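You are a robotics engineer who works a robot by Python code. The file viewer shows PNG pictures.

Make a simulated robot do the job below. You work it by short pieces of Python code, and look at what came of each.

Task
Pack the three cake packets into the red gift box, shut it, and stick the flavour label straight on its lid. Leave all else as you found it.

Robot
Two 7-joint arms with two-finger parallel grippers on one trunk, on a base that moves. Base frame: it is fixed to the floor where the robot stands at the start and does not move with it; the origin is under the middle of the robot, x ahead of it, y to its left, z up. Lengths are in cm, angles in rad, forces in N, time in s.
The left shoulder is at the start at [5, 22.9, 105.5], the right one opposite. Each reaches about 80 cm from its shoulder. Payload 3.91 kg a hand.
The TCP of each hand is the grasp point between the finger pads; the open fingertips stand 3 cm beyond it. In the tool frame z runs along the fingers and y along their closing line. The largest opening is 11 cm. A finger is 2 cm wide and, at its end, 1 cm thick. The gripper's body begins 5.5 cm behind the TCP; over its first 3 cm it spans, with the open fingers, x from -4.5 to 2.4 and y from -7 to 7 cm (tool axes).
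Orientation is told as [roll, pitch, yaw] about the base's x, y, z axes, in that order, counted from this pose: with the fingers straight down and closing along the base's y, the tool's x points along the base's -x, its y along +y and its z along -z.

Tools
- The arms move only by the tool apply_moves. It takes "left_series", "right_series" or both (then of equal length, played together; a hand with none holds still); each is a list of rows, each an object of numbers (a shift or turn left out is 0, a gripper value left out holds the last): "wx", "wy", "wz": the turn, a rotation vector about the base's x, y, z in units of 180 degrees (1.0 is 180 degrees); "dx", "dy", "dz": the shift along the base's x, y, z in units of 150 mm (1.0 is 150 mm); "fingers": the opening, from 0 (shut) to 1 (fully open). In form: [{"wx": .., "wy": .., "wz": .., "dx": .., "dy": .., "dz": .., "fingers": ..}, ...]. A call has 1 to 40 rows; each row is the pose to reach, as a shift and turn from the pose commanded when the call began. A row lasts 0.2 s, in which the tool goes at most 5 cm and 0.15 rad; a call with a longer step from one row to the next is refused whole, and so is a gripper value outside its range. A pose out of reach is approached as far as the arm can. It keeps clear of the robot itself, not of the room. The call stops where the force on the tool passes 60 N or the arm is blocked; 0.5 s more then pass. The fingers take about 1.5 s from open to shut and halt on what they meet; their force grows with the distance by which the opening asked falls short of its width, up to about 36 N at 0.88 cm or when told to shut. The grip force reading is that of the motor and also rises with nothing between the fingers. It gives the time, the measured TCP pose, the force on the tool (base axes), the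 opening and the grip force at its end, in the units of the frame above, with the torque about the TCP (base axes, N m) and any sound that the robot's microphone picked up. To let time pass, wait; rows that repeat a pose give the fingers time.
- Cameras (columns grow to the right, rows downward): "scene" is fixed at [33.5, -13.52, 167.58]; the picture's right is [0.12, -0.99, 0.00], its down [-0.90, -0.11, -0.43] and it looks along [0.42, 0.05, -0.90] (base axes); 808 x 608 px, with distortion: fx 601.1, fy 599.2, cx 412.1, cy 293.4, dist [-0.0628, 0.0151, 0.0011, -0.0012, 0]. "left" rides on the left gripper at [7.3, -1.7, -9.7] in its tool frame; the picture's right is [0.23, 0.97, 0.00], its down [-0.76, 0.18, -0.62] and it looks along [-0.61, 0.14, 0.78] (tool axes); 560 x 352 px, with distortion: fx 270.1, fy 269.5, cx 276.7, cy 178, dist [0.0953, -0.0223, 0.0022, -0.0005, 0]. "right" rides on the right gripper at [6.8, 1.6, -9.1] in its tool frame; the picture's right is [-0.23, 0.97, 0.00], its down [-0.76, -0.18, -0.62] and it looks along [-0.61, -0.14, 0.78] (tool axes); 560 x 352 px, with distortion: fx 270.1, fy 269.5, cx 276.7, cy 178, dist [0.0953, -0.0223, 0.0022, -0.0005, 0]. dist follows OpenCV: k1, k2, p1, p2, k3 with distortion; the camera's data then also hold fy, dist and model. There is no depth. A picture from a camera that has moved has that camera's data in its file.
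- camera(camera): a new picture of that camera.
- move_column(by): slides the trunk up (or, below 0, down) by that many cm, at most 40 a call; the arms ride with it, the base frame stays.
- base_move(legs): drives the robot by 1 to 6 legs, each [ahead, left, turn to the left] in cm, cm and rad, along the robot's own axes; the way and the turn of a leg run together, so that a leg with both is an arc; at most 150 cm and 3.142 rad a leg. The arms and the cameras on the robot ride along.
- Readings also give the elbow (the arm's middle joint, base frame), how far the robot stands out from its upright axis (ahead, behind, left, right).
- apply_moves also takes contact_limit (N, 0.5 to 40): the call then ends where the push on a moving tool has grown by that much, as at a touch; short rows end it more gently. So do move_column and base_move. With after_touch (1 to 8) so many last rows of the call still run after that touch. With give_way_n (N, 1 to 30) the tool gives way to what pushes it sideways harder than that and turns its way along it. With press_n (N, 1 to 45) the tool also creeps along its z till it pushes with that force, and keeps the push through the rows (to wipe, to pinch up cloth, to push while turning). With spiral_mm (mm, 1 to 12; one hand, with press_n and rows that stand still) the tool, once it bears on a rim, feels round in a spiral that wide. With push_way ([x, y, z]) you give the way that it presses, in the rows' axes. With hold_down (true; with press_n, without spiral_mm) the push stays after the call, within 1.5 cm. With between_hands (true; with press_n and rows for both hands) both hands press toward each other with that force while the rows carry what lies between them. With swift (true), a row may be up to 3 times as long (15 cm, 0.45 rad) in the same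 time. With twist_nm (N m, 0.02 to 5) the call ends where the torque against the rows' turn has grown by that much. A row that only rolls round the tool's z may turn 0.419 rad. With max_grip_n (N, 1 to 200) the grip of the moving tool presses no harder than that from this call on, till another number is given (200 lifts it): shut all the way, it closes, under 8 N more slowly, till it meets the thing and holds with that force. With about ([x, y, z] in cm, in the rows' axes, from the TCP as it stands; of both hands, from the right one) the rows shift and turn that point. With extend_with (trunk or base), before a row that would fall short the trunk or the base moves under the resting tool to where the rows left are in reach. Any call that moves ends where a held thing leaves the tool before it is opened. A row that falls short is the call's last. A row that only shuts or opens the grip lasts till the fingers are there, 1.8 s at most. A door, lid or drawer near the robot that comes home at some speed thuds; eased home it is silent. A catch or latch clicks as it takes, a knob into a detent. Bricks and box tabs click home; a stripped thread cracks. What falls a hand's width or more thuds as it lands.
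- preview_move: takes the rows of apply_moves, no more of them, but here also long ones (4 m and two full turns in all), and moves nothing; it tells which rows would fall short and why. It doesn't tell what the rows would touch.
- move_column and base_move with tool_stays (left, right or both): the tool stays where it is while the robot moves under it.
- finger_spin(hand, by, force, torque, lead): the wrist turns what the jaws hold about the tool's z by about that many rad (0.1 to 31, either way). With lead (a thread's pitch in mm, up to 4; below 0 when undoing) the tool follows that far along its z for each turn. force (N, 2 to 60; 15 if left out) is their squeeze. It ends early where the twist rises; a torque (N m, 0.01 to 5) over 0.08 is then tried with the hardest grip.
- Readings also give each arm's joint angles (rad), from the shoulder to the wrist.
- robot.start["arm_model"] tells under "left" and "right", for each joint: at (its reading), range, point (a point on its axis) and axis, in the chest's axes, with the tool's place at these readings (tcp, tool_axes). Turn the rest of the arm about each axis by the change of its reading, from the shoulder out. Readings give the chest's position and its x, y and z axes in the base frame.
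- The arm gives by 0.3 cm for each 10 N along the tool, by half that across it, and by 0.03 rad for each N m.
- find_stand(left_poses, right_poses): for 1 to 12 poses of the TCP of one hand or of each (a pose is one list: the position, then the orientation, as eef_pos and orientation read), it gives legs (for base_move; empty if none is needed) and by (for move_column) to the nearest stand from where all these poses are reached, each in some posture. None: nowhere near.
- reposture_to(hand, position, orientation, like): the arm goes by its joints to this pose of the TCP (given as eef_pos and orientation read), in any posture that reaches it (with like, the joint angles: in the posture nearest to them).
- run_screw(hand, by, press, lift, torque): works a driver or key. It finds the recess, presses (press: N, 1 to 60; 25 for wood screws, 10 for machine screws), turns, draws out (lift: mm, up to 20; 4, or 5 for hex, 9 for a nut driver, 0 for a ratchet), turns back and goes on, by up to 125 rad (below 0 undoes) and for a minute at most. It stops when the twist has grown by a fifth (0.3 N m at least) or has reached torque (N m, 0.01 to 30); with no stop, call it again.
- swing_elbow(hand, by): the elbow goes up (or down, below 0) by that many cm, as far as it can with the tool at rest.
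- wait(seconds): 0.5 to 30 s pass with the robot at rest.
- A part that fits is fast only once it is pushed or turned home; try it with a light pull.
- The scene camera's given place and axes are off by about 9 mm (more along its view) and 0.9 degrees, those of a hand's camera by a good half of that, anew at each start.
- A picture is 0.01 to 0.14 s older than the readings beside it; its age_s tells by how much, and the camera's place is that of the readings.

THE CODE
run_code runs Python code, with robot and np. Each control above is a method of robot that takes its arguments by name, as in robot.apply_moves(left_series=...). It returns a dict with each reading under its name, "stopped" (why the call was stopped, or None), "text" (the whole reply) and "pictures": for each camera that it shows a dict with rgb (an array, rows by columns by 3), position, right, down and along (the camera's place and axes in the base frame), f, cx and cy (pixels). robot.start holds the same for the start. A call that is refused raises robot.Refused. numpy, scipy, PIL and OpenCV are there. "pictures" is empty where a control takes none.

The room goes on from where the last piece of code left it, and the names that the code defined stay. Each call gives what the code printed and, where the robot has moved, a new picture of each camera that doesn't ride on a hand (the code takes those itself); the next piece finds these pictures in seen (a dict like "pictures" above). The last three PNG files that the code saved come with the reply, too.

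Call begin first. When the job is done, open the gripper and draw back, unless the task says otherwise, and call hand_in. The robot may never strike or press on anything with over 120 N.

Request:
begin()

```text
The code runs in /workdir/runs/start0.
t: 0.0
left_eef_pos: [45.8, 14.66, 101.83]
left_orientation: [0.001, 0.0, 0.0]
left_ft_force: [0.0, -0.4, 0.3]
left_torque: [-0.01, 0.01, 0.0]
left_grip_width: 11.01
left_finger_force: 0.1
left_joint angles: [1.632, 0.569, -1.157, 1.649, 1.665, -2.011, 1.114]
left_elbow: [32.05, 38.22, 107.77]
right_eef_pos: [38.39, -16.33, 100.66]
right_orientation: [0.002, 0.001, 0.0]
right_ft_force: [0.4, 0.2, -0.5]
right_torque: [-0.02, 0.03, 0.04]
right_grip_width: 11.02
right_finger_force: 0.0
right_joint angles: [1.574, 0.716, -1.089, 1.981, -1.361, 2.011, -1.829]
right_elbow: [29.69, -41.82, 106.45]
trunk travel left (down, up): [-27.5, 22.8]
robot x, y, heading: [0.17, 0.2, 0.001]
stands out: [50.3, 29.5, 45.1, 48.8]
chest position: [-0.07, -0.05, 105.41]
chest axes: [[1.0, 0.0, 0.0], [0.0, 1.0, 0.0], [0.0, 0.0, 1.0]]
at 0 s; pictures: scene
```

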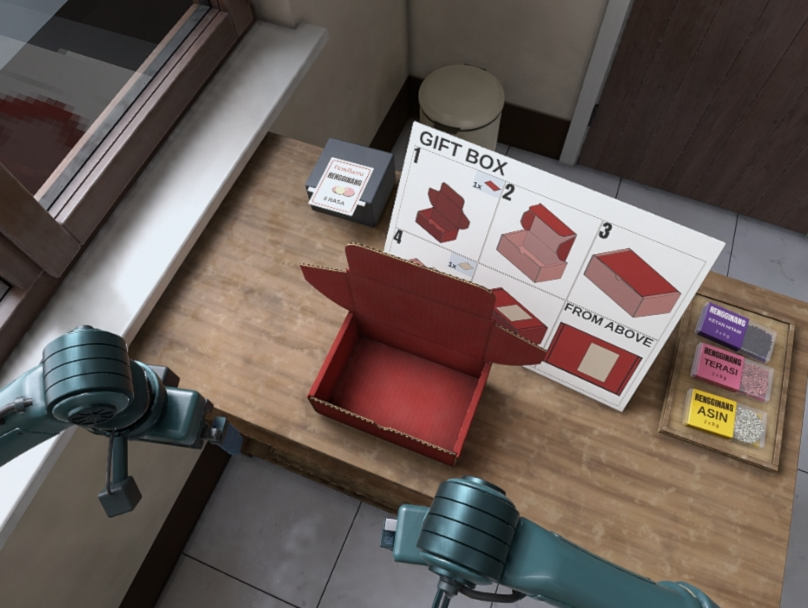

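```python
from PIL import Image
import cv2, json
print(robot.start.keys())
for k,v in robot.start.items():
    if k not in('pictures','text'): print(k, v)
s=robot.start['pictures']['scene']
print({k:v for k,v in s.items() if k!='rgb'})
def save(p,name,box=None,sc=1):
    im=Image.fromarray(p['rgb'] if isinstance(p,dict) else p)
    if box: im=im.crop(box)
    if sc!=1: im=im.resize((int(im.width*sc),int(im.height*sc)),Image.LANCZOS)
    im.save(name)
save(s,'a.png',(280,100,740,480),2.6)
l=robot.camera(camera='left'); r=robot.camera(camera='right')
print(l.keys())
save(l['pictures']['left'],'l.png',None,2);save(r['pictures']['right'],'r.png',None,2)
```

```text
dict_keys(['stopped', 'text', 't', 'left_eef_pos', 'left_orientation', 'left_ft_force', 'left_torque', 'left_grip_width', 'left_finger_force', 'left_joint angles', 'left_elbow', 'right_eef_pos', 'right_orientation', 'right_ft_force', 'right_torque', 'right_grip_width', 'right_finger_force', 'right_joint angles', 'right_elbow', 'trunk travel left (down, up)', 'robot x, y, heading', 'stands out', 'chest position', 'chest axes', 'pictures', 'arm_model'])
stopped None
t 0.0
left_eef_pos [45.8, 14.66, 101.83]
left_orientation [0.001, 0.0, 0.0]
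left_ft_force [0.0, -0.4, 0.3]
left_torque [-0.01, 0.01, 0.0]
left_grip_width 11.01
left_finger_force 0.1
left_joint angles [1.632, 0.569, -1.157, 1.649, 1.665, -2.011, 1.114]
left_elbow [32.05, 38.22, 107.77]
right_eef_pos [38.39, -16.33, 100.66]
right_orientation [0.002, 0.001, 0.0]
right_ft_force [0.4, 0.2, -0.5]
right_torque [-0.02, 0.03, 0.04]
right_grip_width 11.02
right_finger_force 0.0
right_joint angles [1.574, 0.716, -1.089, 1.981, -1.361, 2.011, -1.829]
right_elbow [29.69, -41.82, 106.45]
trunk travel left (down, up) [-27.5, 22.8]
robot x, y, heading [0.17, 0.2, 0.001]
stands out [50.3, 29.5, 45.1, 48.8]
chest position [-0.07, -0.05, 105.41]
chest axes [[1.0, 0.0, 0.0], [0.0, 1.0, 0.0], [0.0, 0.0, 1.0]]
arm_model {'left': {'at': [1.63118, 0.5688, -1.15768, 1.64969, 1.66452, -2.0101, 1.11265], 'range': [[-1.15192, 2.96706], [-0.40143, 2.56563], [-2.56563, 2.56563], [0.03491, 2.51327], [-2.86234, 2.86234], [-2.00713, 2.00713], [-3.00197, 3.00197]], 'point': [[5.0, 16.46, 0.0], [5.0, 22.9, 0.0], [12.82, 27.91, 0.47], [32.01, 38.05, 2.44], [37.6, 31.21, 6.69], [45.77, 14.66, 15.36], [45.77, 14.66, 9.86]], 'axis': [[0.0, -1.0, 0.0], [-0.0604, 0.0, 0.9982], [-0.841, -0.5386, -0.0508], [0.2711, -0.3383, -0.9011], [-0.4005, 0.8117, -0.4252], [-0.8968, -0.4425, 0.0001], [0.0001, 0.0, 1.0]], 'slides': [False, False, False, False, False, False, False], 'tcp': [45.77, 14.66, -3.64], 'tool_axes': [[-1.0, -0.0002, 0.0001], [-0.0002, 1.0, 0.0], [-0.0001, 0.0, -1.0]]}, 'right': {'at': [1.57376, 0.71593, -1.08909, 1.98147, -1.36171, 2.00992, -1.82911], 'range': [[-1.15192, 2.96706], [-0.40143, 2.56563], [-2.56563, 2.56563], [0.03491, 2.51327], [-2.86234, 2.86234], [-2.00713, 2.00713], [-3.00197, 3.00197]], 'point': [[5.0, -16.46, 0.0], [5.0, -22.9, 0.0], [12.02, -29.0, 0.02],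 [29.55, -41.91, 1.0], [33.61, -34.18, 5.46], [38.32, -16.33, 14.14], [38.32, -16.33, 8.64]], 'axis': [[0.0, -1.0, 0.0], [0.003, 0.0, -1.0], [0.7544, -0.6564, 0.0022], [-0.3067, -0.3495, 0.8853], [0.2309, 0.875, 0.4255], [-0.9669, 0.2551, 0.0001], [0.0, 0.0003, -1.0]], 'slides': [False, False, False, False, False, False, False], 'tcp': [38.32, -16.32, -4.86], 'tool_axes': [[-1.0, -0.0003, 0.0], [-0.0003, 1.0, 0.0003], [0.0, 0.0003, -1.0]]}}
{'position': array([ 33.5 , -13.52, 167.58]), 'right': array([ 0.1249, -0.9922,  0.    ]), 'down': array([-0.8973, -0.113 , -0.4268]), 'along': array([ 0.4235,  0.0533, -0.9043]), 'f': 601.1, 'cx': 412.1, 'cy': 293.4, 'fy': 599.2, 'dist': array([-0.0628,  0.0151,  0.0011, -0.0012,  0.    ]), 'model': 'radial', 'age_s': 0.069}
dict_keys(['stopped', 'text', 'taken', 'pictures'])
at 0 s; pictures: a.png, l.png, r.png
```

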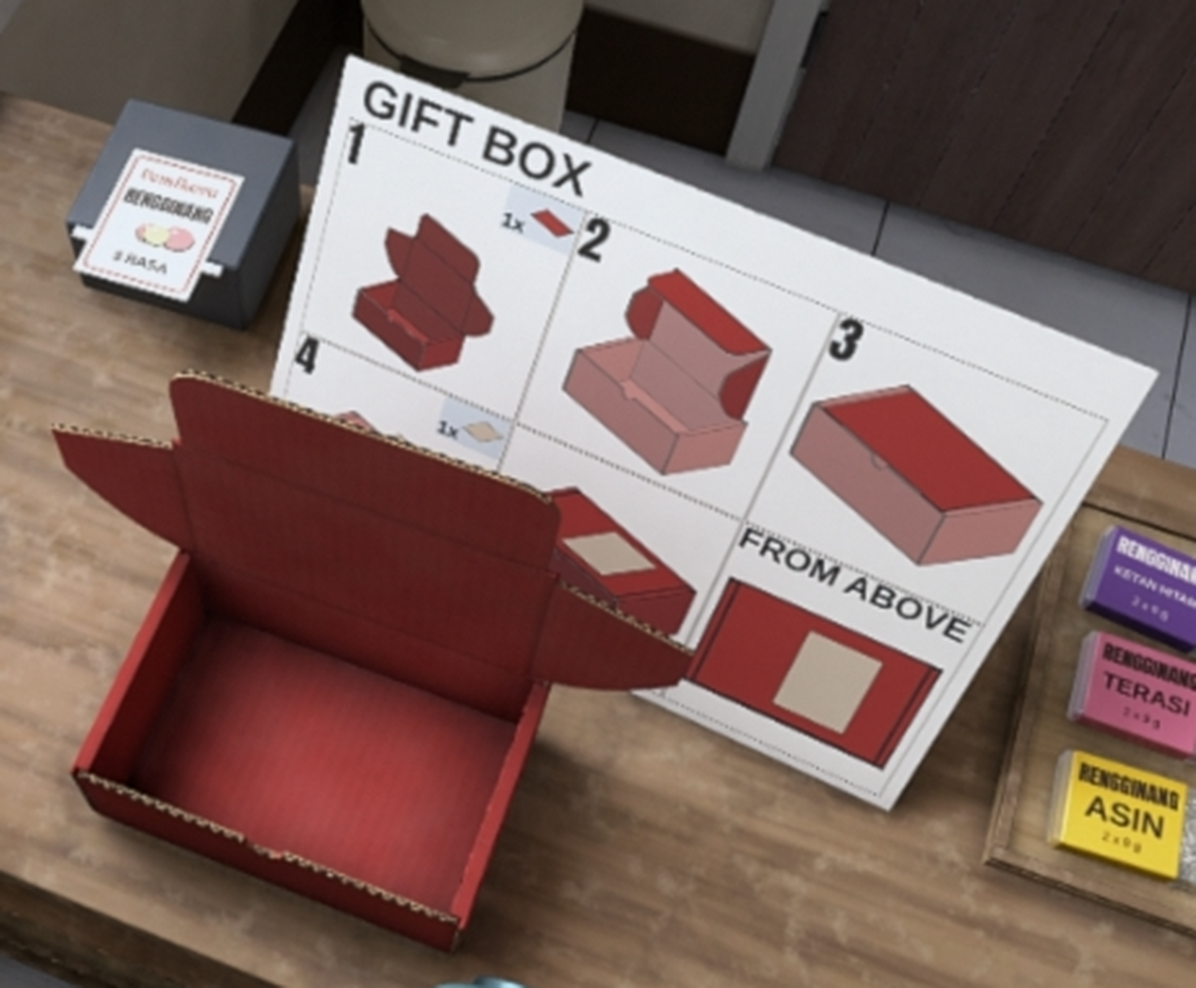

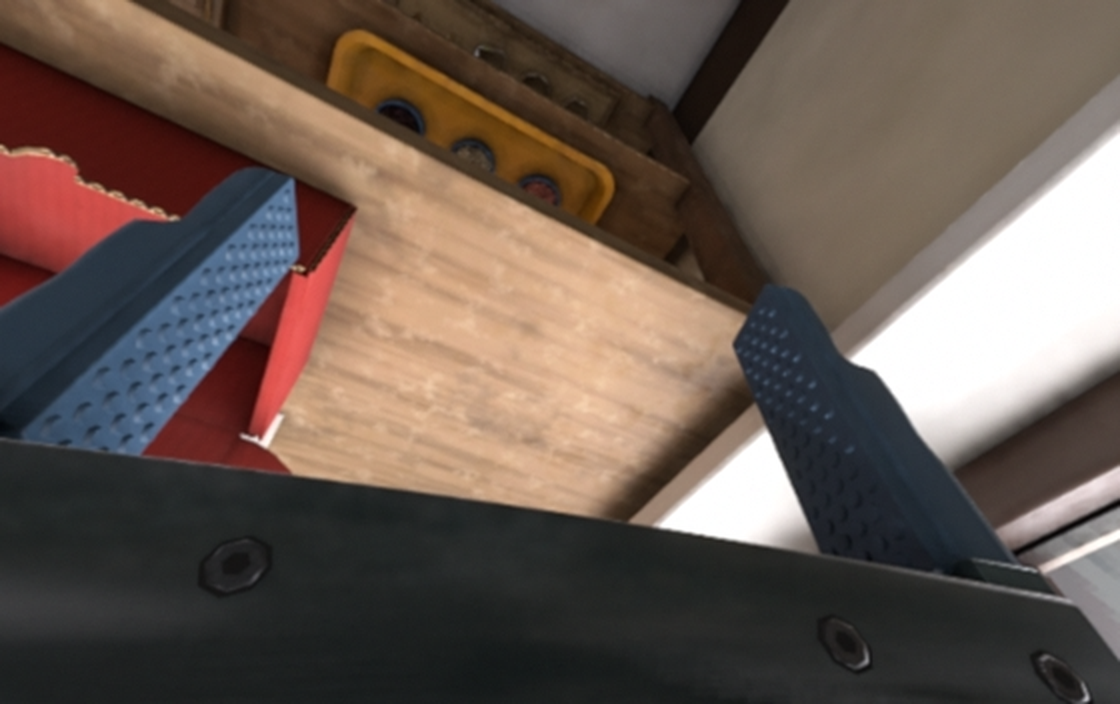

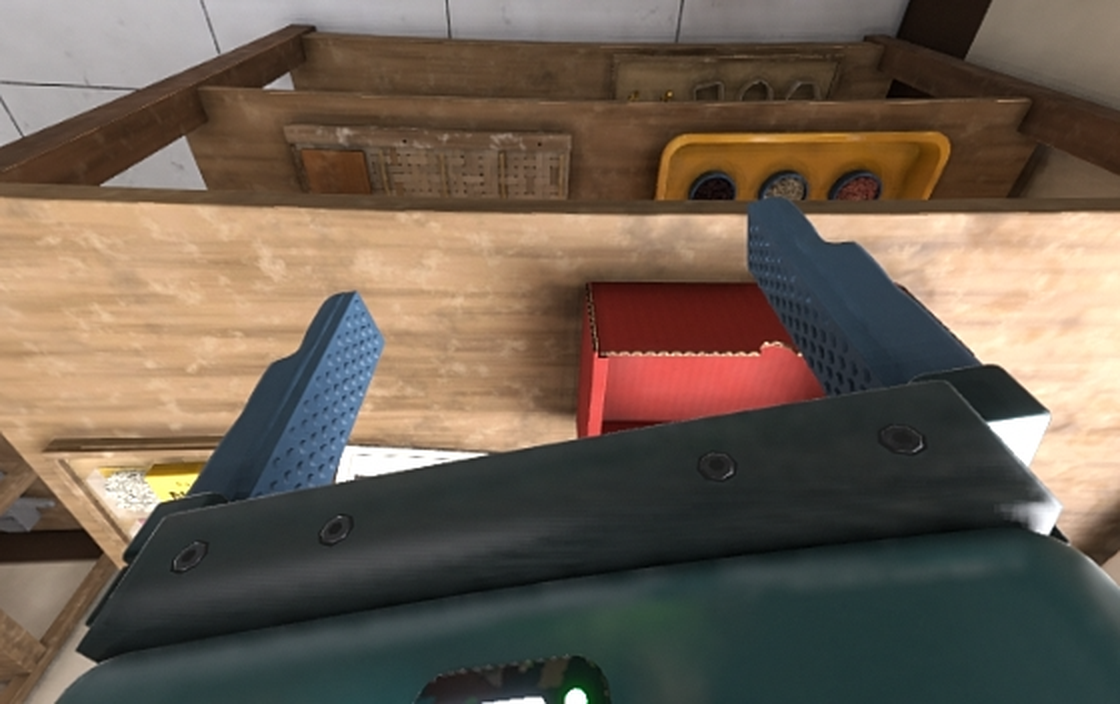

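```python
from scipy.spatial.transform import Rotation as Rot
np.set_printoptions(precision=2,suppress=True,linewidth=150)
def Kof(p): return np.array([[p['f'],0,p['cx']],[0,p.get('fy',p['f']),p['cy']],[0,0,1.]])
def Rc(p): return np.array([p['right'],p['down'],p['along']],float).T
def ray(p,u,v):
    n=cv2.undistortPointsIter(np.array([[[u,v]]],float),Kof(p),np.array(p['dist'],float),None,None,(cv2.TERM_CRITERIA_COUNT|cv2.TERM_CRITERIA_EPS,50,1e-9))[0,0]
    d=Rc(p)@np.array([n[0],n[1],1.]); return np.array(p['position'],float),d/np.linalg.norm(d)
def proj(p,P):
    P=np.atleast_2d(np.array(P,float)); c=(P-np.array(p['position']))@Rc(p)
    uv,_=cv2.projectPoints(c,np.zeros(3),np.zeros(3),Kof(p),np.array(p['dist'],float)); return uv[:,0]
def onz(p,u,v,z):
    o,d=ray(p,u,v); return o+d*(z-o[2])/d[2]
def tri(*obs):
    A=np.zeros((3,3));b=np.zeros(3);rs=[]
    for p,u,v in obs:
        o,d=ray(p,u,v);M=np.eye(3)-np.outer(d,d);A+=M;b+=M@o;rs.append((o,M))
    X=np.linalg.solve(A,b); return X,[round(float(np.linalg.norm(M@(X-o))),2) for o,M in rs]
S0=s;L0=l['pictures']['left'];R0=r['pictures']['right']
print({k:v for k,v in L0.items() if k!='rgb'})
def sa(u,v): return (280+u/2.6,100+v/2.6)
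print('front right bottom',tri((S0,*sa(456,948)),(R0,588/2,283/2)))
print('front right top',tri((S0,*sa(462,922)),(R0,598/2,353/2)))
print('front left top',tri((S0,*sa(76,772)),(L0,303/2,270/2)))
print('front left bot',tri((S0,*sa(95,812)),(L0,355/2,208/2)))
print('tray',tri((S0,658,432),(R0,50/2,441/2)))
```

```text
{'position': array([ 38.47,  12.8 , 111.63]), 'right': array([-0.23,  0.97,  0.  ]), 'down': array([0.76, 0.18, 0.62]), 'along': array([ 0.61,  0.14, -0.78]), 'f': 270.1, 'cx': 276.7, 'cy': 178.0, 'fy': 269.5, 'dist': array([ 0.1 , -0.02,  0.  , -0.  ,  0.  ]), 'model': 'radial', 'age_s': 0.035}
front right bottom (array([ 48.1 , -17.2 ,  82.01]), [0.57, 0.57])
front right top (array([ 48.3 , -17.05,  88.52]), [0.57, 0.57])
front left top (array([54.18,  3.54, 87.44]), [0.56, 0.56])
front left bot (array([54.22,  3.75, 79.3 ]), [0.73, 0.73])
tray (array([ 50.96, -45.14,  88.64]), [3.62, 3.62])
at 0 s; pictures: none, as the robot has not moved
```

```python
for n,uv,z in [('tab near L',(213,407),81),('tab near',(400,497),81),('tab far L',(270,132),81),('tab far R',(806,300),81),
 ('box FR bot',sa(456,948),81),('box FL bot',sa(95,812),81),('box FL top',sa(76,772),88),('box FR top',sa(462,922),88),('box BL top',sa(183,552),88),('box BR top',sa(548,684),88),
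 ('floor BL',sa(205,615),81.3),('floor BR',sa(520,722),81.3),
 ('sheet BR',sa(890,810),81),('tray NL',(658,432),82),('tray NR',(779,472),82),('tray FR',(795,320),82),('tray FL',(700,293),82),
 ('yellow',(725,418),84),('pink',(732,373),84),('purple',(736,332),84),('disp',sa(243,328),81)]:
    print(n,onz(S0,*uv,z))
save(S0,'a.png',(640,270,808,490),5)
save(S0,'b.png',(290,125,410,245),8)
save(S0,'c.png',(285,230,565,480),4)
```

```text
tab near L [51.99 18.34 81.  ]
tab near [ 42.92 -10.66  81.  ]
tab far L [103.52  21.65  81.  ]
tab far R [ 80.94 -72.27  81.  ]
box FR bot [ 48.25 -17.82  81.  ]
box FL bot [53.19  3.02 81.  ]
box FL top [53.57  3.07 88.  ]
box FR top [ 48.38 -17.65  88.  ]
box BL top [66.65 -0.37 88.  ]
box BR top [ 61.47 -21.03  88.  ]
floor BL [65.59 -1.24 81.3 ]
floor BR [ 61.34 -20.23  81.3 ]
sheet BR [ 58.8  -41.53  81.  ]
tray NL [ 56.09 -46.34  82.  ]
tray NR [ 52.3  -63.54  82.  ]
tray FR [ 76.57 -69.21  82.  ]
tray FL [ 79.43 -54.18  82.  ]
yellow [ 58.7  -55.36  84.  ]
pink [ 65.66 -57.02  84.  ]
purple [ 72.37 -58.3   84.  ]
disp [85.7  -0.39 81.  ]
at 0 s; pictures: a.png, b.png, c.png
```

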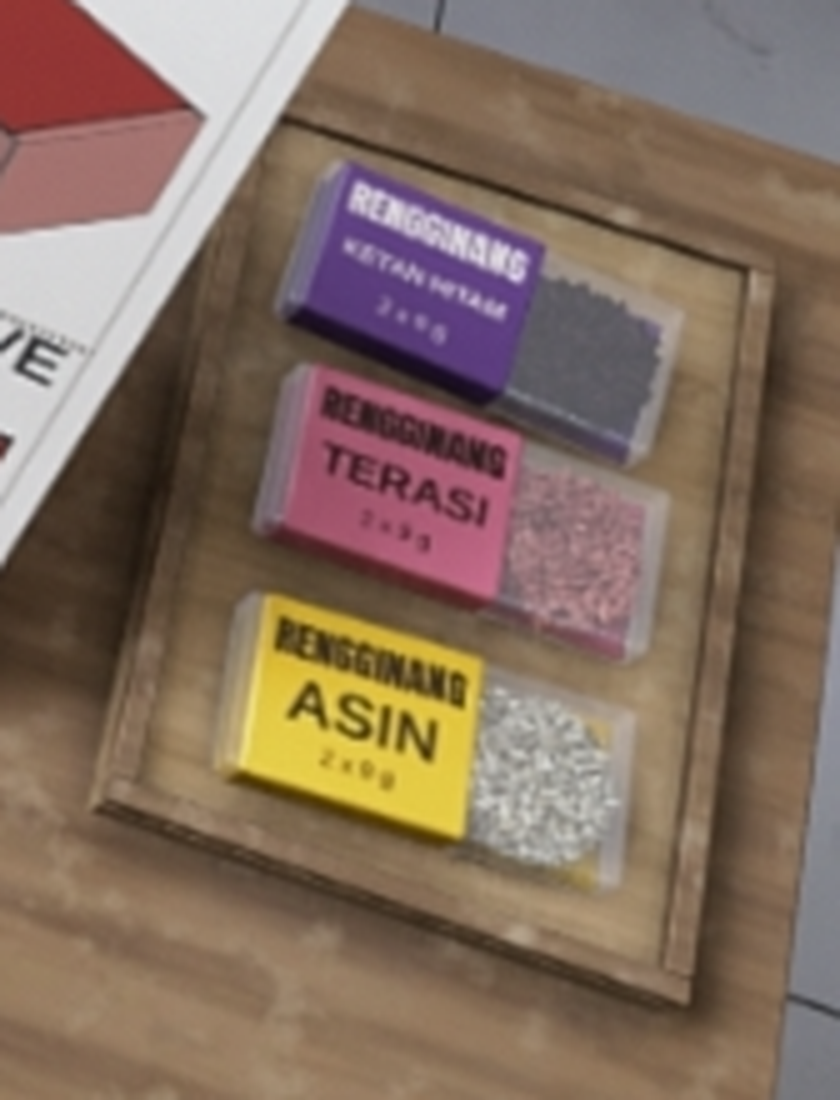

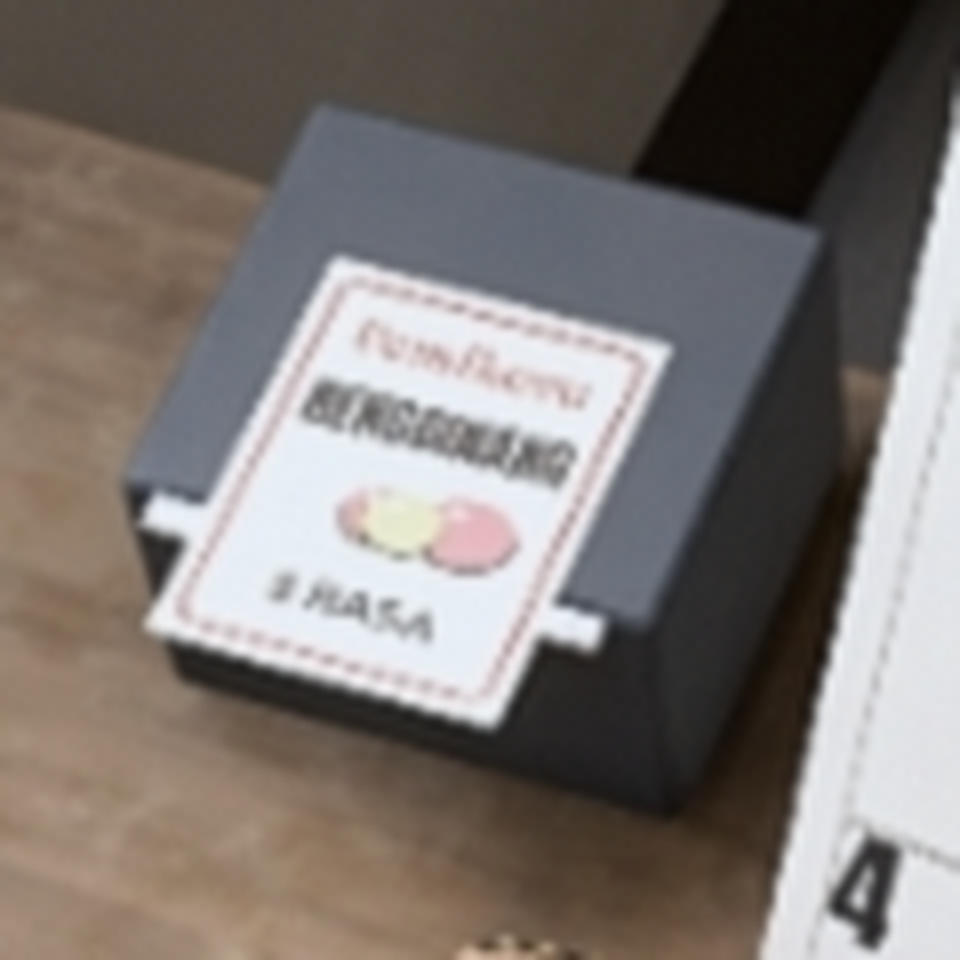

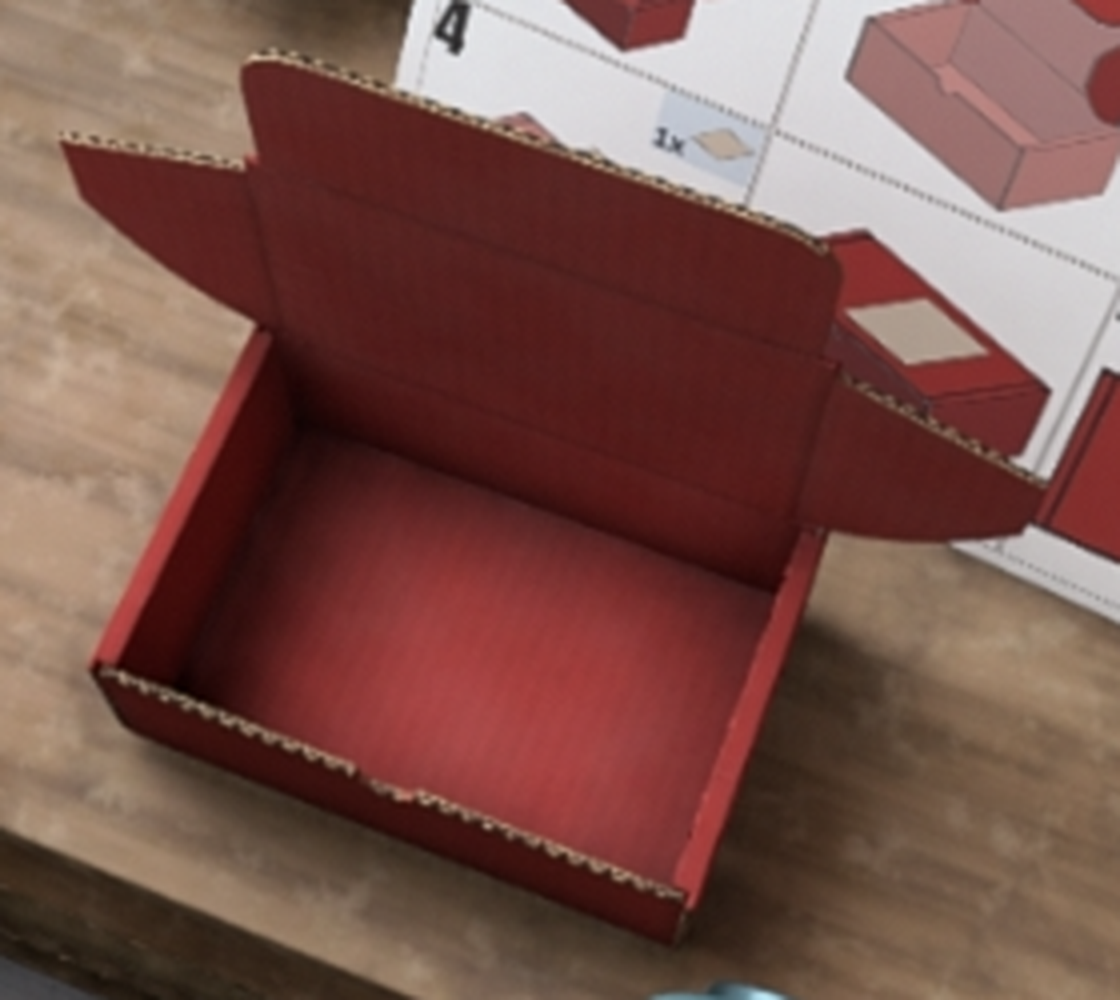

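```python
R00=np.diag([-1.,1,-1])
def Rof(rpy): return Rot.from_euler('xyz',rpy).as_matrix()@R00
def rpyof(R): return Rot.from_matrix(R@R00.T).as_euler('xyz')
ST={k:v for k,v in robot.start.items() if k not in('pictures','arm_model')}
def upd(r):
    for k,v in r.items():
        if k!='pictures': ST[k]=v
    return r
def pose(h): return np.array(ST[h+'_eef_pos'],float),Rof(ST[h+'_orientation'])
def rep(r=None,hs=('left','right')):
    for h in hs:
        print(h[0],'pos',np.array(ST[h+'_eef_pos']),'rpy',np.round(ST[h+'_orientation'],3).tolist(),'F',ST[h+'_ft_force'],'w',ST[h+'_grip_width'],'gf',ST[h+'_finger_force'],'elb',ST[h+'_elbow'])
    if r is not None and r.get('stopped'): print('STOPPED',r['stopped'])
print(onz(S0,222,450,0),onz(S0,160,590,0),onz(S0,408,100,0))
for z in (81,85,90,95): print(z,'sill',onz(S0,128,338,z),onz(S0,327,35,z),onz(S0,0,540,z),'frame',onz(S0,60,300,z),onz(S0,255,25,z))
print('L sill',[onz(L0,u/2,v/2,85) for u,v in[(660,525),(1118,135)]])
print('R tab edge',[onz(R0,u/2,v/2,81) for u,v in[(5,196),(560,209),(1115,211)]])
print('L tab edge',[onz(L0,u/2,v/2,81) for u,v in[(140,2),(500,190),(740,310)]])
print(robot.find_stand(right_poses=[[72,-58,84,0,0,-0.25],[58,-55,84,0,0,-0.25],[57,-3,86,0,0,1.3]]))
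```

```text
[57.76 42.51  0.  ] [20.94 49.51  0.  ] [189.91   7.66   0.  ]
81 sill [60.9  34.51 81.  ] [129.77  16.01  81.  ] [29.81 42.94 81.  ] frame [65.82 47.83 81.  ] [131.01  31.39  81.  ]
85 sill [59.64 32.29 85.  ] [125.32  14.65  85.  ] [29.98 40.34 85.  ] frame [64.32 45.   85.  ] [126.51  29.32  85.  ]
90 sill [58.05 29.52 90.  ] [119.76  12.94  90.  ] [30.2  37.07 90.  ] frame [62.46 41.46 90.  ] [120.88  26.72  90.  ]
95 sill [56.47 26.74 95.  ] [114.2   11.24  95.  ] [30.41 33.81 95.  ] frame [60.59 37.91 95.  ] [115.24  24.13  95.  ]
L sill [array([74.56, 30.3 , 85.  ]), array([40.91, 39.44, 85.  ])]
R tab edge [array([ 36.91, -45.45,  81.  ]), array([ 43.68, -17.33,  81.  ]), array([50.88, 11.12, 81.  ])]
L tab edge [array([46.34, -4.69, 81.  ]), array([50.97, 12.56, 81.  ]), array([55.53, 29.69, 81.  ])]
{'stopped': None, 'text': 'legs: [[15.0, -15.0, 0.0], [0.0, 0.0, 0.524]]\nby: 0.0', 'legs': [[15.0, -15.0, 0.0], [0.0, 0.0, 0.524]], 'by': 0.0, 'pictures': {}}
at 0 s; pictures: scene
```

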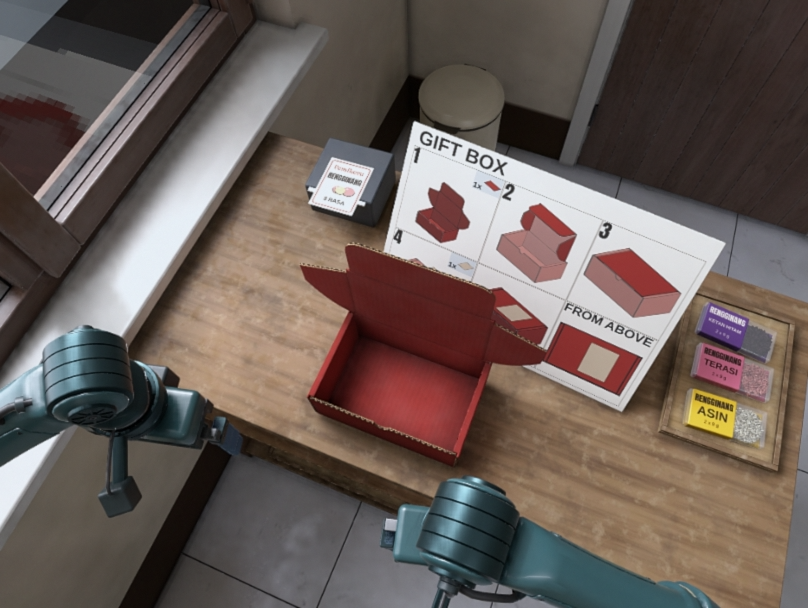

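```python
from scipy.spatial.transform import Slerp
TH=-0.243
RT=Rot.from_euler('z',TH).as_matrix()
def B(p): return RT@np.array(p,float)       # table -> base
def T(p): return RT.T@np.array(p,float)     # base -> table
def Rx(a): return Rot.from_euler('x',a,degrees=True).as_matrix()
def Ry(a): return Rot.from_euler('y',a,degrees=True).as_matrix()
def Rz(a): return Rot.from_euler('z',a,degrees=True).as_matrix()
def tp(h):
    p,R=pose(h); return T(p),RT.T@R
def Rzy(z,y):
    z=np.array(z,float);z/=np.linalg.norm(z);y=np.array(y,float);y-=z*(y@z);y/=np.linalg.norm(y)
    return np.array([np.cross(y,z),y,z]).T
def rept(r=None,hs=('left','right')):
    for h in hs:
        p,R=tp(h)
        print(h[0],'T',p,'z',R[:,2],'y',R[:,1],'F',T(ST[h+'_ft_force']),'w',ST[h+'_grip_width'],'gf',ST[h+'_finger_force'],'elb',T(ST[h+'_elbow']).round(0))
    if r is not None:
        if r.get('stopped'): print('STOPPED',r['stopped'])
        for k in r:
            if 'sound' in k or 'heard' in k: print(k,r[k])
def mkrows(wps,step=3.5,rstep=0.12):
    # wps: dict hand -> list of (pos,R,width_cm) in table frame; None keeps the value
    hs=list(wps); n=len(wps[hs[0]]); rows={h:[] for h in hs}
    cur={h:tp(h) for h in hs}; st={h:tp(h) for h in hs}
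    for i in range(n):
        tg={};m=1
        for h in hs:
            w=tuple(wps[h][i])+(None,)*3
            p=cur[h][0] if w[0] is None else np.array(w[0],float); R=cur[h][1] if w[1] is None else w[1]
            tg[h]=(p,R,w[2])
            m=max(m,int(np.ceil(np.linalg.norm(p-cur[h][0])/step-1e-6)),int(np.ceil(Rot.from_matrix(R@cur[h][1].T).magnitude()/rstep-1e-6)))
        for h in hs:
            p,R,f=tg[h]; rv=Rot.from_matrix(R@cur[h][1].T).as_rotvec()
            for k in range(1,m+1):
                pk=cur[h][0]+(p-cur[h][0])*k/m; Rk=Rot.from_rotvec(rv*k/m).as_matrix()@cur[h][1]
                d=B(pk-st[h][0])/15; w=B(Rot.from_matrix(Rk@st[h][1].T).as_rotvec())/np.pi
                row=dict(dx=float(d[0]),dy=float(d[1]),dz=float(d[2]),wx=float(w[0]),wy=float(w[1]),wz=float(w[2]))
                if f is not None: row['fingers']=float(np.clip(f/11,0,1))
                rows[h].append(row)
            cur[h]=(p,R)
    return {h+'_series':rows[h] for h in hs}
def go(left=None,right=None,step=3.5,rstep=0.12,quiet=False,**kw):
    wps={h:w for h,w in(('left',left),('right',right)) if w is not None}
    r=upd(robot.apply_moves(**mkrows(wps,step,rstep),**kw))
    if not quiet or r.get('stopped'): rept(r,list(wps))
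    return r
def pv(left=None,right=None,step=4.5,rstep=0.14):
    wps={h:w for h,w in(('left',left),('right',right)) if w is not None}
    r=robot.preview_move(**mkrows(wps,step,rstep)); print(r['text']); return r
def cam(c,name=None,sc=2,flip=True):
    p=robot.camera(camera=c)['pictures'][c]
    if name: save(p,name,None,sc)
    return p
rept()
DN=R00.copy()
pv(right=[((40,-15,103),Ry(50)@DN)])
```

```text
l T [ 40.93  25.25 101.83] z [-0.  0. -1.] y [-0.24  0.97  0.  ] F [ 0.1  -0.39  0.3 ] w 11.01 gf 0.1 elb [ 22.  45. 108.]
r T [ 41.19  -6.61 100.66] z [-0.  0. -1.] y [-0.24  0.97  0.  ] F [ 0.34  0.29 -0.5 ] w 11.02 gf 0.0 elb [ 39. -33. 106.]
every row is in reach
at 0 s; pictures: scene
```

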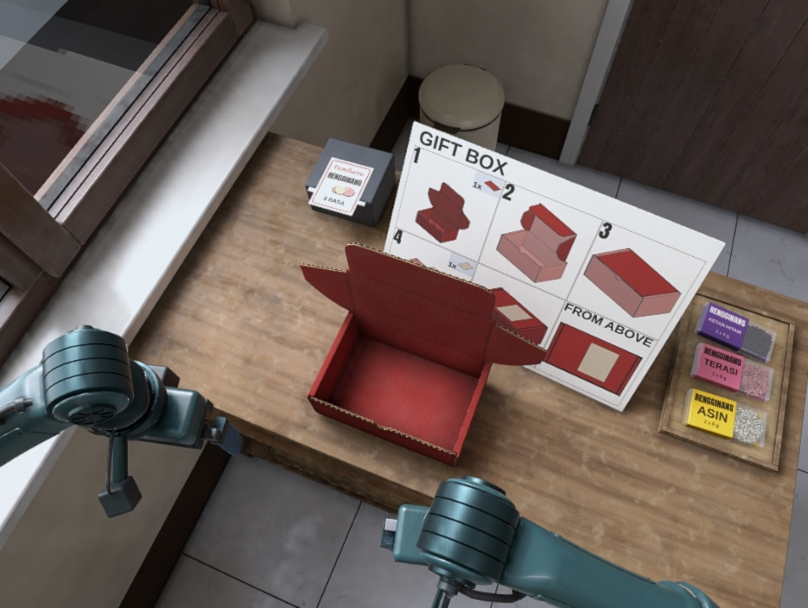

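```python
go(right=[((38,-15,104),Ry(35)@DN)])
R1=cam('right','r.png')
print(ST['stands out'],ST['right_joint angles'])
```

```text
r T [ 37.96 -15.15 103.91] z [-0.57  0.   -0.82] y [ 0.  1. -0.] F [ 0.29 -0.34 -0.5 ] w 11.02 gf 0.1 elb [ 34. -40. 113.]
[50.3, 29.5, 45.1, 53.4] [1.965, 0.955, -1.627, 1.78, -0.691, 2.014, -1.848]
at 2 s; pictures: scene, r.png
```

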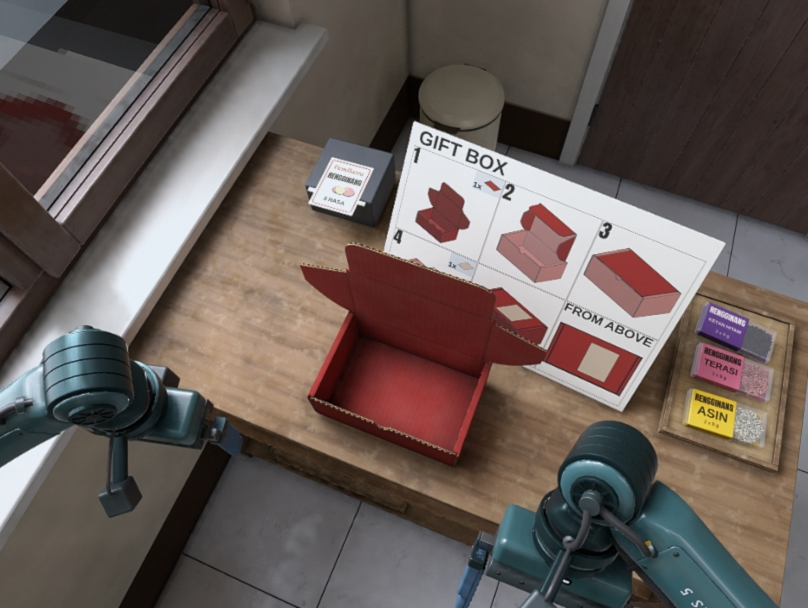

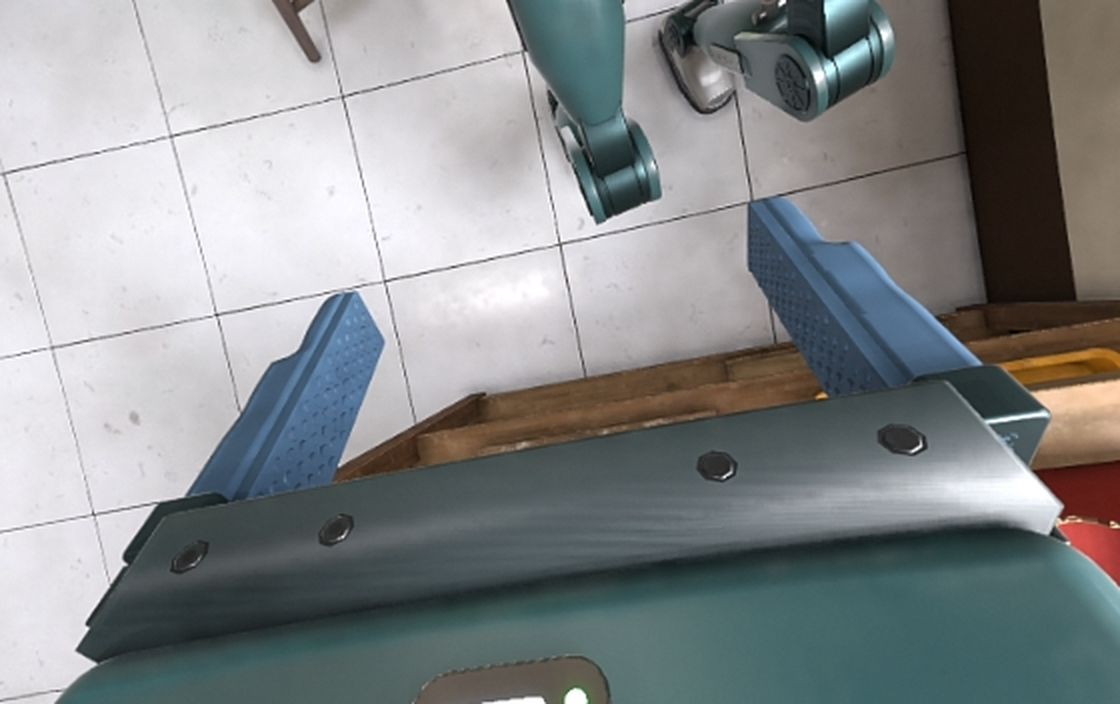

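```python
for z in (30,40,50): print(z,onz(R1,620/2,222/2,z),onz(R1,830/2,120/2,z))
print('foot',onz(R1,712/2,113/2,2),'chair',T(onz(R1,315/2,60/2,0)))
r=upd(robot.move_column(by=10)); print(r['text'])
R2=cam('right','r.png')
```

```text
30 [ 19.83 -16.93  30.  ] [20.16 14.87 30.  ]
40 [ 21.39 -17.53  40.  ] [21.69 10.54 40.  ]
50 [ 22.96 -18.14  50.  ] [23.22  6.21 50.  ]
foot [4.5  8.93 2.  ] chair [-27.86 -68.1    0.  ]
t: 3.5
left_eef_pos: [45.85, 14.61, 111.7]
left_orientation: [0.001, 0.0, 0.0]
left_ft_force: [0.0, 0.5, 0.4]
left_torque: [-0.02, -0.01, 0.01]
left_grip_width: 11.01
left_finger_force: 0.0
left_joint angles: [1.634, 0.565, -1.154, 1.646, 1.665, -2.014, 1.112]
left_elbow: [31.97, 38.12, 117.82]
right_eef_pos: [33.34, -23.77, 113.88]
right_orientation: [-0.001, 0.608, -0.244]
right_ft_force: [0.1, -0.3, -0.3]
right_torque: [0.03, -0.01, 0.0]
right_grip_width: 11.02
right_finger_force: 0.1
right_joint angles: [1.963, 0.953, -1.625, 1.78, -0.693, 2.016, -1.848]
right_elbow: [23.13, -47.13, 122.6]
trunk travel left (down, up): [-37.5, 12.8]
robot x, y, heading: [0.17, 0.2, 0.001]
stands out: [50.4, 29.5, 45.1, 53.4]
chest position: [-0.02, -0.01, 115.21]
chest axes: [[1.0, 0.0, 0.0], [0.0, 1.0, 0.0], [0.0, 0.0, 1.0]]
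at 4 s; pictures: scene, r.png
```

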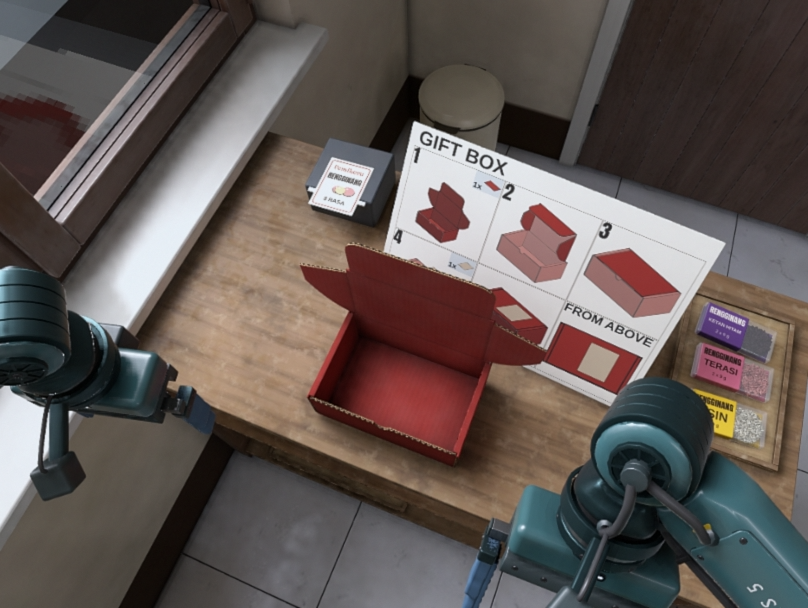

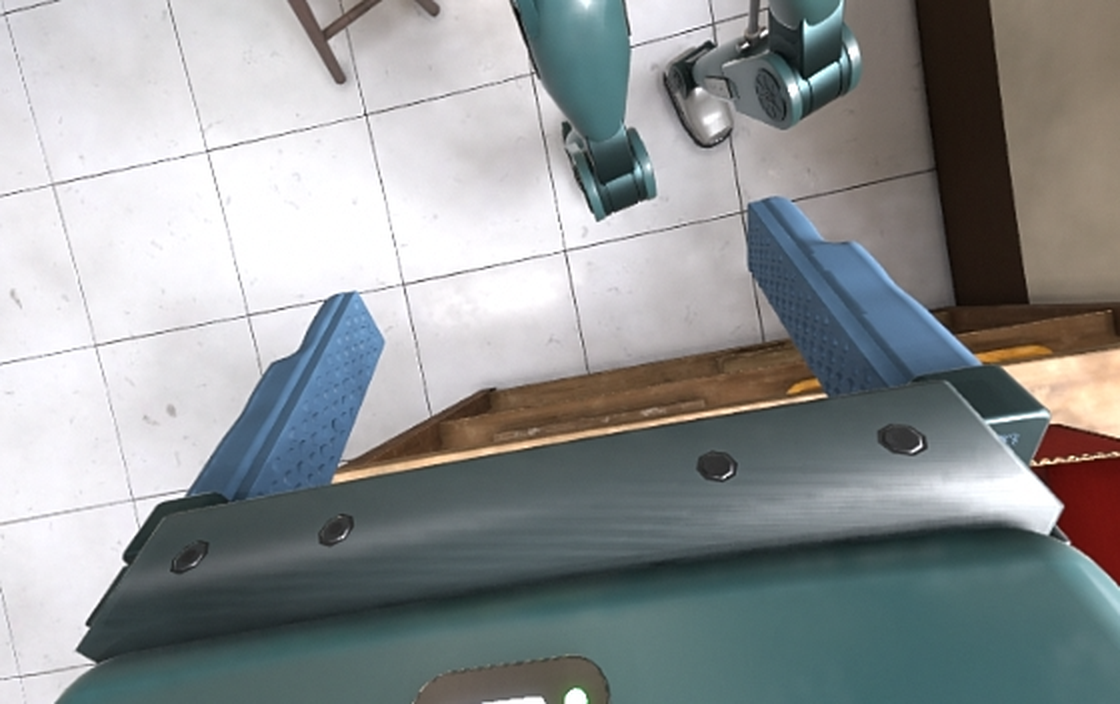

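```python
go(left=[((27,27,113),Rz(14)@DN)],right=[((36,-20,114),DN)])
r=upd(robot.base_move(legs=[[13.5,-18,0]])); print(r['text'])
rept()
```

```text
l T [ 26.88  27.24 113.16] z [ 0.  0. -1.] y [-0.24  0.97  0.  ] F [ 0.48 -0.29 -0.6 ] w 11.01 gf 0.1 elb [ 12.  51. 123.]
r T [ 36.02 -20.08 114.09] z [-0.  0. -1.] y [0. 1. 0.] F [-0.46 -0.22  0.1 ] w 11.02 gf 0.0 elb [ 27. -47. 122.]
t: 7.7
left_eef_pos: [45.96, 1.96, 113.02]
left_orientation: [0.001, -0.001, -0.004]
left_ft_force: [-0.2, -0.8, -0.2]
left_torque: [-0.02, -0.02, -0.01]
left_grip_width: 11.01
left_finger_force: 0.0
left_joint angles: [1.929, 0.942, -1.356, 2.155, 2.04, -1.859, 1.306]
left_elbow: [37.1, 28.97, 122.76]
right_eef_pos: [43.28, -46.02, 114.18]
right_orientation: [0.002, 0.005, -0.246]
right_ft_force: [0.8, 0.2, -0.7]
right_torque: [0.01, -0.04, -0.03]
right_grip_width: 11.02
right_finger_force: 0.0
right_joint angles: [2.126, 1.241, -1.504, 2.203, -1.045, 1.923, -1.834]
right_elbow: [28.28, -69.44, 121.75]
trunk travel left (down, up): [-37.4, 12.9]
robot x, y, heading: [13.29, -17.51, -0.003]
stands out: [37.1, 29.5, 53.2, 57.8]
chest position: [13.23, -17.86, 115.35]
chest axes: [[1.0, -0.0034, 0.0004], [0.0034, 1.0, -0.0005], [-0.0004, 0.0005, 1.0]]
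l T [ 44.14  12.96 113.02] z [ 0.  0. -1.] y [-0.24  0.97  0.  ] F [-0.   -0.82 -0.2 ] w 11.01 gf 0.0 elb [ 29.  37. 123.]
r T [ 53.08 -34.25 114.18] z [-0.  0. -1.] y [0. 1. 0.] F [ 0.73  0.39 -0.7 ] w 11.02 gf 0.0 elb [ 44. -61. 122.]
at 8 s; pictures: scene
```

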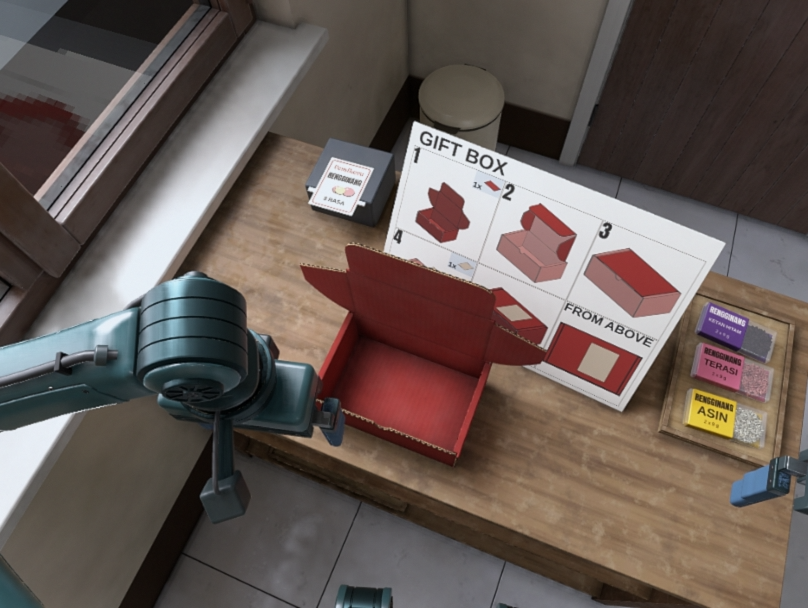

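```python
go(left=[((44,10,108),Ry(-35)@DN)],right=[((66,-40,104),Ry(-15)@DN)])
L1=cam('left','l.png');R3=cam('right','r.png')
```

```text
l T [ 44.32  10.69 109.59] z [ 0.42  0.02 -0.91] y [-0.07  1.   -0.02] F [0.51 0.02 0.2 ] w 11.01 gf 0.1 elb [ 27.  38. 121.]
r T [ 63.88 -38.85 105.65] z [ 0.22  0.   -0.98] y [0. 1. 0.] F [0.61 0.05 0.6 ] w 11.02 gf 0.1 elb [ 42. -63. 118.]
at 10 s; pictures: scene, l.png, r.png
```

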